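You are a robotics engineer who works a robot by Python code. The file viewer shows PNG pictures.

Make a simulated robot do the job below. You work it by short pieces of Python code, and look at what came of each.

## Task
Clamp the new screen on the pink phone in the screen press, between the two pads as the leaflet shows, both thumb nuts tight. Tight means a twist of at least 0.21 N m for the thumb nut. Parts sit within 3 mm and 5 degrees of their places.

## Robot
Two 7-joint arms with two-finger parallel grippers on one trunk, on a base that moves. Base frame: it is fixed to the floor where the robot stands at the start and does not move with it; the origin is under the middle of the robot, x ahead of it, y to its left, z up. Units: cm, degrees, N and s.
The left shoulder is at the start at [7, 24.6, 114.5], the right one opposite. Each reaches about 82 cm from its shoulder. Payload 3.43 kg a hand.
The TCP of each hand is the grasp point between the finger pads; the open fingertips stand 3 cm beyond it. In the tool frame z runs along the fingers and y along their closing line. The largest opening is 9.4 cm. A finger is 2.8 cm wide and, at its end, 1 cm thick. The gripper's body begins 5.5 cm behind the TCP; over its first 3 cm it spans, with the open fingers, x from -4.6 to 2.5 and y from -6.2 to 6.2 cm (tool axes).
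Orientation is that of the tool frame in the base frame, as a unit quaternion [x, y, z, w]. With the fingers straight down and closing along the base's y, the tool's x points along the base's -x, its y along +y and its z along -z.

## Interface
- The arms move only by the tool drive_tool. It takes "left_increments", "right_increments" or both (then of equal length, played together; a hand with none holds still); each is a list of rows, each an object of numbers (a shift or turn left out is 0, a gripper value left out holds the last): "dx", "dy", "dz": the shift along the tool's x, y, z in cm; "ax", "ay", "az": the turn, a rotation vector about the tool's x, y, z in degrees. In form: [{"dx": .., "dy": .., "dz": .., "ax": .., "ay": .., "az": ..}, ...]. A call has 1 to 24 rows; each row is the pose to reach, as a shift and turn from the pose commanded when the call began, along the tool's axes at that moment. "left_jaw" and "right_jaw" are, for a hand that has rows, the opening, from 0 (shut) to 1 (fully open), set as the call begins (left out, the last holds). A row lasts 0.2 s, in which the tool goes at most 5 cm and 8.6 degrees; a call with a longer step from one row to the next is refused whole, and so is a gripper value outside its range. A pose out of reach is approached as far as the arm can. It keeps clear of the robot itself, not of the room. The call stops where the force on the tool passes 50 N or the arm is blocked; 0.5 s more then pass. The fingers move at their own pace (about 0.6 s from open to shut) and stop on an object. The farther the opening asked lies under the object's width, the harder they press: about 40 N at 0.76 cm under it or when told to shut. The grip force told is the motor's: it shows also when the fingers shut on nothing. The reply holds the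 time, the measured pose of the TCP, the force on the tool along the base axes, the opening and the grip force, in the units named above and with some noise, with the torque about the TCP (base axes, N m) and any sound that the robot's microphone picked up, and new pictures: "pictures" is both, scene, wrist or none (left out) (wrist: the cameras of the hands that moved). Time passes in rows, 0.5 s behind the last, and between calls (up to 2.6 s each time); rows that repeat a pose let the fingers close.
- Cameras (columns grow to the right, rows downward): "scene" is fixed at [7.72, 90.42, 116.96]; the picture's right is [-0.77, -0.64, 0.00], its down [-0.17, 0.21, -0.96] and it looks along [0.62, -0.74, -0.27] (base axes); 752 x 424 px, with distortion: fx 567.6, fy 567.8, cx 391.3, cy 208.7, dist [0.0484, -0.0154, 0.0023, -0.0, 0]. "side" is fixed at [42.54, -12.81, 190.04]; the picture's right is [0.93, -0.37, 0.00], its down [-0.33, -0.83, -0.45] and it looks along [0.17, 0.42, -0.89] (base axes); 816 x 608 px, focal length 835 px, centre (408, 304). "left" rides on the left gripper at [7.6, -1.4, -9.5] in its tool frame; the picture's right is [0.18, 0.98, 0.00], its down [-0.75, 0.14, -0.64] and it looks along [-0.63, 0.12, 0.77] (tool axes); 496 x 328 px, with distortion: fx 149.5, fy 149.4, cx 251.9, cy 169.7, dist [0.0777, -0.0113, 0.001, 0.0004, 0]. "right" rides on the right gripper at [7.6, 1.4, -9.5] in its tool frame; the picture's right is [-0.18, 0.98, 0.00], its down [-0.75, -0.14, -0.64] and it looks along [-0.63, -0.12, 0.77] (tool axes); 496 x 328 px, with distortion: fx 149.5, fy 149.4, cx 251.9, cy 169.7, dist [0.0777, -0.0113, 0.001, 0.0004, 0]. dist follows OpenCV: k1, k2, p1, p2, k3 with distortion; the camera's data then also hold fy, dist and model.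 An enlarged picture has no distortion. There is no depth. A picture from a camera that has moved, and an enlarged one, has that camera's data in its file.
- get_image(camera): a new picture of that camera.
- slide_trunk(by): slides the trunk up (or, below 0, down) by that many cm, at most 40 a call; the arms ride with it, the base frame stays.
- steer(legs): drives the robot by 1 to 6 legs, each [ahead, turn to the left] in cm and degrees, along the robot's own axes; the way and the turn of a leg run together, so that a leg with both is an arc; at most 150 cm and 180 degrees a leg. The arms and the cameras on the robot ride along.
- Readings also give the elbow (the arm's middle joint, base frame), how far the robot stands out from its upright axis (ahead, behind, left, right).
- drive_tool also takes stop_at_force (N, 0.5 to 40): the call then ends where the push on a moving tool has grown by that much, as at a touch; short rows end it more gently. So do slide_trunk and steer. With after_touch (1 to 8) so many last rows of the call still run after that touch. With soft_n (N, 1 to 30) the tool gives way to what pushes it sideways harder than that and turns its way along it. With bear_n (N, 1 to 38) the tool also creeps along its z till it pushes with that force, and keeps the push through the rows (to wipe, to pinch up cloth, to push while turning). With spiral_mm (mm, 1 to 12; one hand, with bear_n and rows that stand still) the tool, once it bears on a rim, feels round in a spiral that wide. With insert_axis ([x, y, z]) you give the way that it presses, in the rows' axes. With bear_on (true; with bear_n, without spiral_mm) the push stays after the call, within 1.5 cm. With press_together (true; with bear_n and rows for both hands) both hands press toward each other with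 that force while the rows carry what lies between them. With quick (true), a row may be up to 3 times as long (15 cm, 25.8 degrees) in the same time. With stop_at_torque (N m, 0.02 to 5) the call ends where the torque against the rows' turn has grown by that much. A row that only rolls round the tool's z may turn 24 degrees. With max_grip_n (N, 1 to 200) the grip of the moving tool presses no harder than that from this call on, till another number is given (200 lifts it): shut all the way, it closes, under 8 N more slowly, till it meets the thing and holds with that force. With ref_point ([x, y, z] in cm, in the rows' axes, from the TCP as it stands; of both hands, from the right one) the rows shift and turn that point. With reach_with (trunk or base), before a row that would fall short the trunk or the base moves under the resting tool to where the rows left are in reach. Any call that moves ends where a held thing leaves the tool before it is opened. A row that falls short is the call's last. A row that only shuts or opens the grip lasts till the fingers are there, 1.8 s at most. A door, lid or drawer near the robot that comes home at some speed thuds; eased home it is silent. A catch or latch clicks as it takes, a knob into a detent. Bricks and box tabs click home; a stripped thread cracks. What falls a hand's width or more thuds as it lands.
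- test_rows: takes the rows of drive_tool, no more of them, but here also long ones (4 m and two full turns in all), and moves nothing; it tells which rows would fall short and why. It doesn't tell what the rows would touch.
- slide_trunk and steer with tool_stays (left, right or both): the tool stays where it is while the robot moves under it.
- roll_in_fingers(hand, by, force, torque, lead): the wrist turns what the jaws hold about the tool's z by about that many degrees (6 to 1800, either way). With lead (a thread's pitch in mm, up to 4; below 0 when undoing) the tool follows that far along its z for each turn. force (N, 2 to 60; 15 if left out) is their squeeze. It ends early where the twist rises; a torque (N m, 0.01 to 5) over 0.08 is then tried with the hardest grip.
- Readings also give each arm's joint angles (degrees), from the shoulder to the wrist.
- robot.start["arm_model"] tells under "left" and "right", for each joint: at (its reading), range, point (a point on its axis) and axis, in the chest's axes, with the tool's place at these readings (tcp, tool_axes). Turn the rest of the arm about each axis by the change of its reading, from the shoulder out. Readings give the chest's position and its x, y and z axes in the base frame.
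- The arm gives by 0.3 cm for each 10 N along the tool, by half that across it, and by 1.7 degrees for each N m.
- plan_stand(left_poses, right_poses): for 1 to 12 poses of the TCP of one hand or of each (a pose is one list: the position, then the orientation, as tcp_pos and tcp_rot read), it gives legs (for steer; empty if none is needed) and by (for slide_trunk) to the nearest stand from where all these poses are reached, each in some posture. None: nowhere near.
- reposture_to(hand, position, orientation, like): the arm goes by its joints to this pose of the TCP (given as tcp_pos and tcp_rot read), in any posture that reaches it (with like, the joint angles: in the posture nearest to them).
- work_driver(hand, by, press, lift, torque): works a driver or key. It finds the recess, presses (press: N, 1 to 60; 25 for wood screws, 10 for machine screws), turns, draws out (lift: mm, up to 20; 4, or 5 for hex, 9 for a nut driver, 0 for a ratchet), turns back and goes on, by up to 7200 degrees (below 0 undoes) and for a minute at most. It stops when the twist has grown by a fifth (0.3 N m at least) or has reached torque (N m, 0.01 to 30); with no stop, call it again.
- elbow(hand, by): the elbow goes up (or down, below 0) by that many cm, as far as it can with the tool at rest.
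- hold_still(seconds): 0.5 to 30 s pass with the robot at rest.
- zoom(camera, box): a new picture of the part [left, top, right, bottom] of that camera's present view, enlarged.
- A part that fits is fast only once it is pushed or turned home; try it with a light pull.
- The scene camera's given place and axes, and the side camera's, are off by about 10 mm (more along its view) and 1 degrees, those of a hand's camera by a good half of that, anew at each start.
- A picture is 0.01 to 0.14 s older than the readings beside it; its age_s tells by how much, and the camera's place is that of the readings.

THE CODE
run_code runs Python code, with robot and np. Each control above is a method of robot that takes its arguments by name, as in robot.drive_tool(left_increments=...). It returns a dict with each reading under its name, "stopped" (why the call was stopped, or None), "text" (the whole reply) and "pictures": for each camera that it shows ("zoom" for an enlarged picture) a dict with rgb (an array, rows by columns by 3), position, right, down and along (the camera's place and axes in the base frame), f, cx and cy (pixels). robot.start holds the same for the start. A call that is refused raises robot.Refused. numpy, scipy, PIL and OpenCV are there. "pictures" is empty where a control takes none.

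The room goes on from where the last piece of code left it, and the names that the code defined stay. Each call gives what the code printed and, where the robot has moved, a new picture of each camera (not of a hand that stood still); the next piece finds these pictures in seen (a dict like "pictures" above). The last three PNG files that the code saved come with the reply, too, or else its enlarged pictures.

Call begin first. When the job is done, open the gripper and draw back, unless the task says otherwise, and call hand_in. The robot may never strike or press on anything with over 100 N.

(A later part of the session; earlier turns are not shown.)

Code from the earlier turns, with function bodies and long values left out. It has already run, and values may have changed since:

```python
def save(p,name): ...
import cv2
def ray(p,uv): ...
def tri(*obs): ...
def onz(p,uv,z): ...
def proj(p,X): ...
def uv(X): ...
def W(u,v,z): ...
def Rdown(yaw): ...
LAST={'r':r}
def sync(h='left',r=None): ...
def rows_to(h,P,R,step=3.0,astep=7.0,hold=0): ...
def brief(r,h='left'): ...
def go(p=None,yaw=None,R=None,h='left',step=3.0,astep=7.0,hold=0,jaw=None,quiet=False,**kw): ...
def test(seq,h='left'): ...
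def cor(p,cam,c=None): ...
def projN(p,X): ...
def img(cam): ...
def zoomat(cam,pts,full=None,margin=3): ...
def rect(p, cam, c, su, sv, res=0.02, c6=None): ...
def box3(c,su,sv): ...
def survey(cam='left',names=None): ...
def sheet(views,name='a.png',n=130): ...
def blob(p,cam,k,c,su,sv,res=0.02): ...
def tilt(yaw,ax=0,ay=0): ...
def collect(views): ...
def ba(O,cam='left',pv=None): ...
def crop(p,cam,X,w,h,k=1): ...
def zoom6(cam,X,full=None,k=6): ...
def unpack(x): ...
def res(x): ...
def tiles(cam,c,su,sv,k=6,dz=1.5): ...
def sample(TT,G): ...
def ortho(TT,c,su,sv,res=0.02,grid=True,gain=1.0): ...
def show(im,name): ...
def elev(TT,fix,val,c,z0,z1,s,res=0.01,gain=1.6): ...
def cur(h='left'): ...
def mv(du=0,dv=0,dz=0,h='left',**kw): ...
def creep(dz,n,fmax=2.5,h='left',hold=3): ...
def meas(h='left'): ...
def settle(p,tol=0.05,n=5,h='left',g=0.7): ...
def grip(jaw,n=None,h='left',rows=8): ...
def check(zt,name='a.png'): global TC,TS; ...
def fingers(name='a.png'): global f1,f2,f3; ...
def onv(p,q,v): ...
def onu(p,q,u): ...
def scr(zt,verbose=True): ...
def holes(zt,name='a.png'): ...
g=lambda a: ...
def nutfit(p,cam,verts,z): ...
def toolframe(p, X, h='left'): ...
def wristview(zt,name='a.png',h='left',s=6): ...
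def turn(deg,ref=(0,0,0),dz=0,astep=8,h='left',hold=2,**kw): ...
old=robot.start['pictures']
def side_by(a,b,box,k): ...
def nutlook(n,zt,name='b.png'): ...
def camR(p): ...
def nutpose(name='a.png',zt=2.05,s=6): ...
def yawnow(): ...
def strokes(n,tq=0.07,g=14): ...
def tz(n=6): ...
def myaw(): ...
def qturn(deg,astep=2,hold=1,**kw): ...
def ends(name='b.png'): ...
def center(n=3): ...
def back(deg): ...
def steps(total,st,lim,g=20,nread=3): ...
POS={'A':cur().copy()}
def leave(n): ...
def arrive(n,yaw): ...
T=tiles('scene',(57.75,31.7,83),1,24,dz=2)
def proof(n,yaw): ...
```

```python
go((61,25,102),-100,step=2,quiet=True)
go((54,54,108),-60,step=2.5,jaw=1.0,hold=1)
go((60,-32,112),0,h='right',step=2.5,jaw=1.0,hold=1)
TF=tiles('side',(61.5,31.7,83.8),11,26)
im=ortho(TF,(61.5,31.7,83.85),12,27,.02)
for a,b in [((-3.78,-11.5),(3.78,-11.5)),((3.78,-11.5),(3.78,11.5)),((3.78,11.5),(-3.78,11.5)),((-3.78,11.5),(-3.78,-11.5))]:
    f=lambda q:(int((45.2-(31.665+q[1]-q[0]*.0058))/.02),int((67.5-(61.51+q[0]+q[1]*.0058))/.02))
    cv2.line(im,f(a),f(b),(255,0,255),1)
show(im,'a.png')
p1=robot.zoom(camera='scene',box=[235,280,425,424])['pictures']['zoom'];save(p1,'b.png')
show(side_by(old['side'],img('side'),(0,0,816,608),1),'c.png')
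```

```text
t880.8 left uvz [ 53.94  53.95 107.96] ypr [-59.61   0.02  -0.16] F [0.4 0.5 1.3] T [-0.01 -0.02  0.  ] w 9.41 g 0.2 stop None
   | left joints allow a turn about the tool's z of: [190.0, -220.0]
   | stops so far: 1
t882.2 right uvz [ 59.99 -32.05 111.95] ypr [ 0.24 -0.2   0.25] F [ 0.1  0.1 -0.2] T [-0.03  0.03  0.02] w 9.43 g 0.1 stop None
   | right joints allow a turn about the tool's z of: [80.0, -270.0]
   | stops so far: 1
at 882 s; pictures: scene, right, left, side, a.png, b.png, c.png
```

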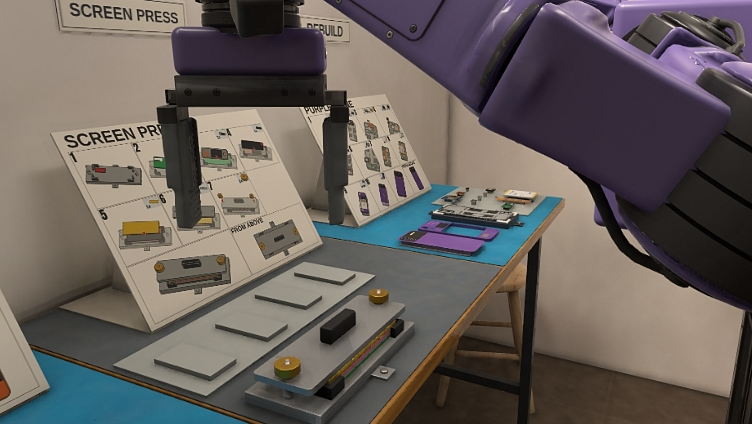

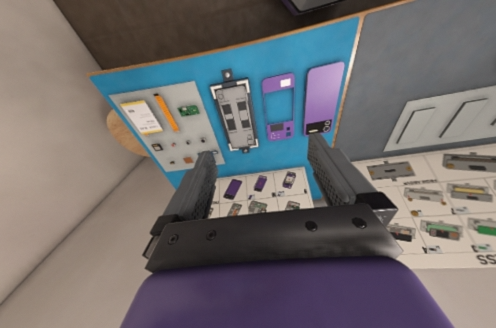

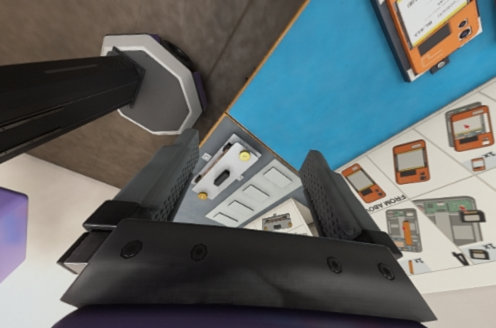

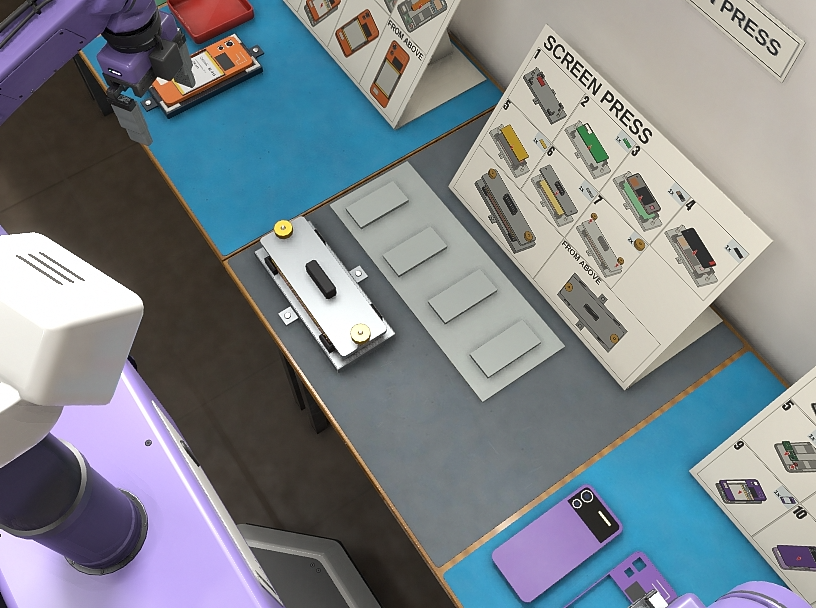

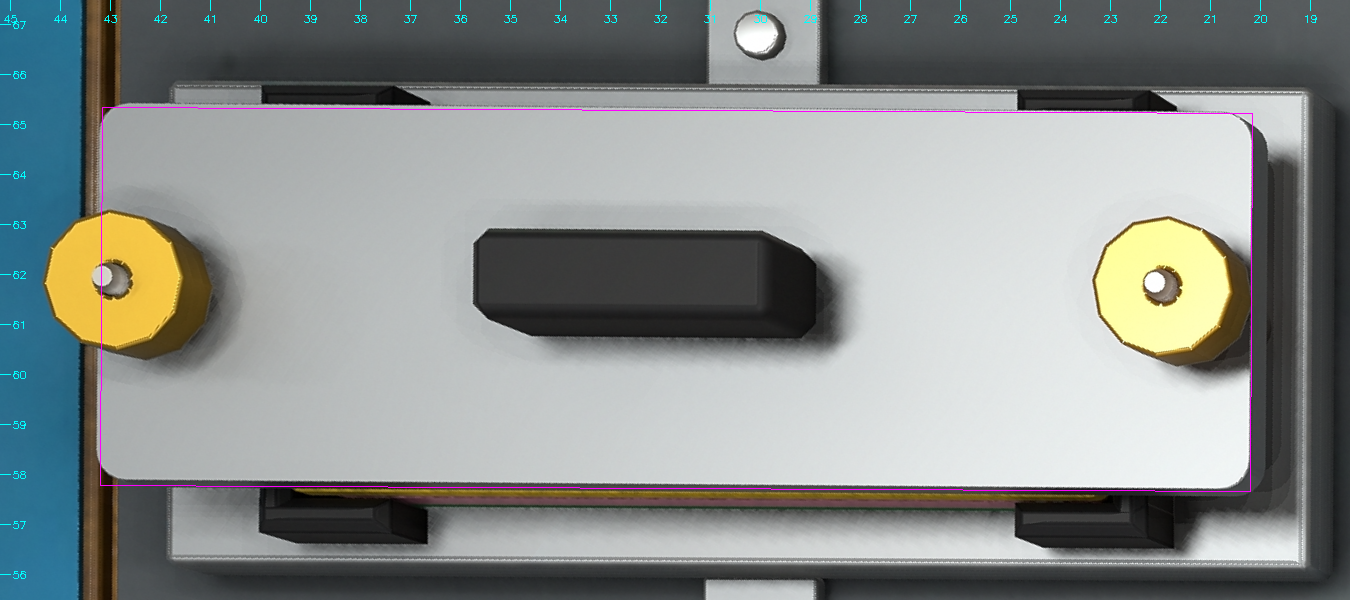

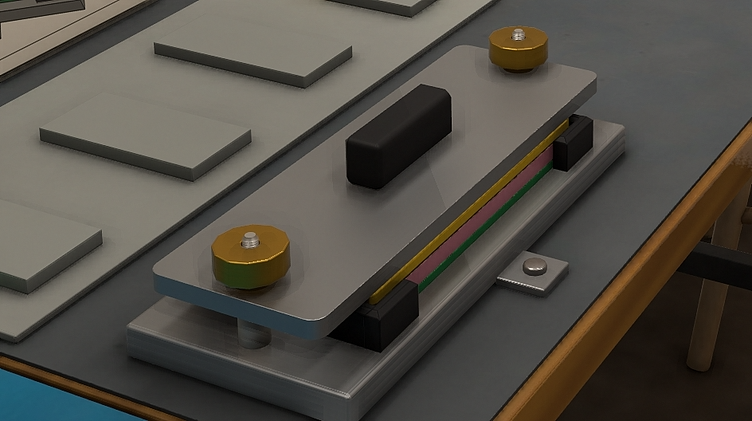

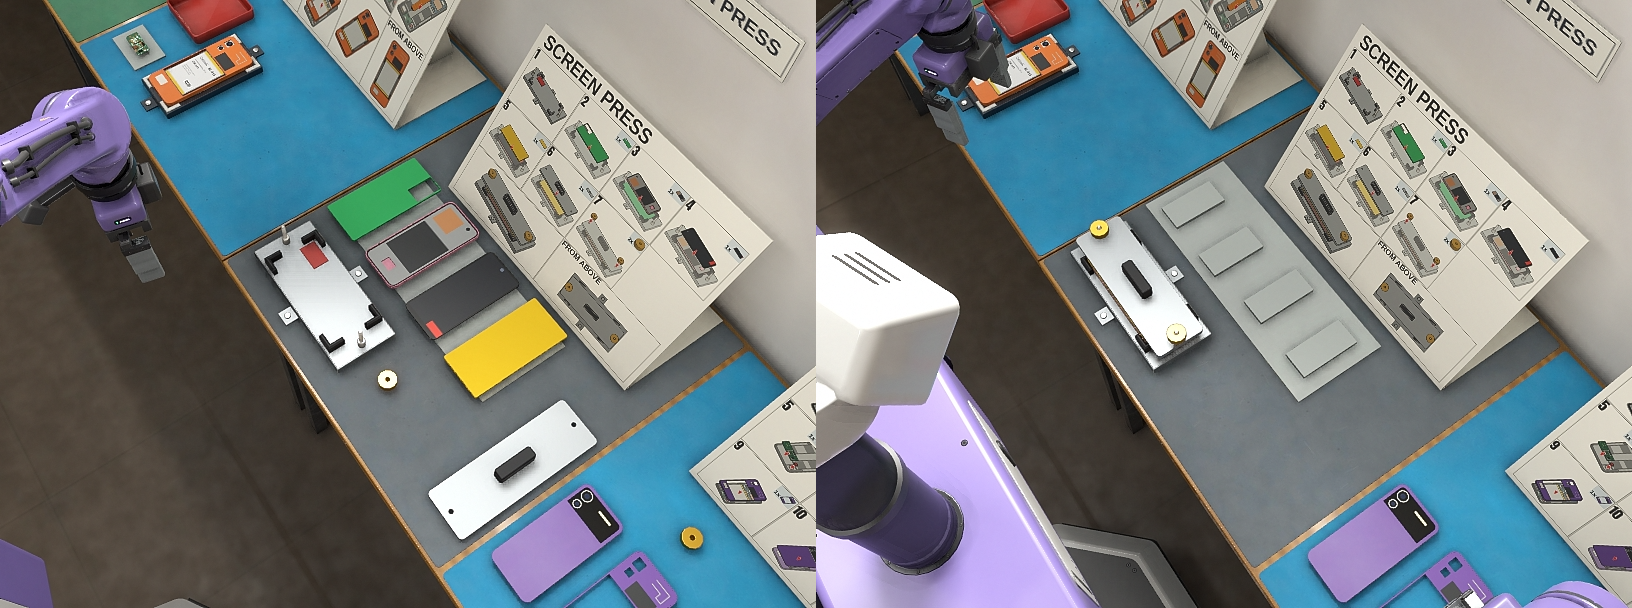

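Request:
hand_in()

```text
Handed in.
```

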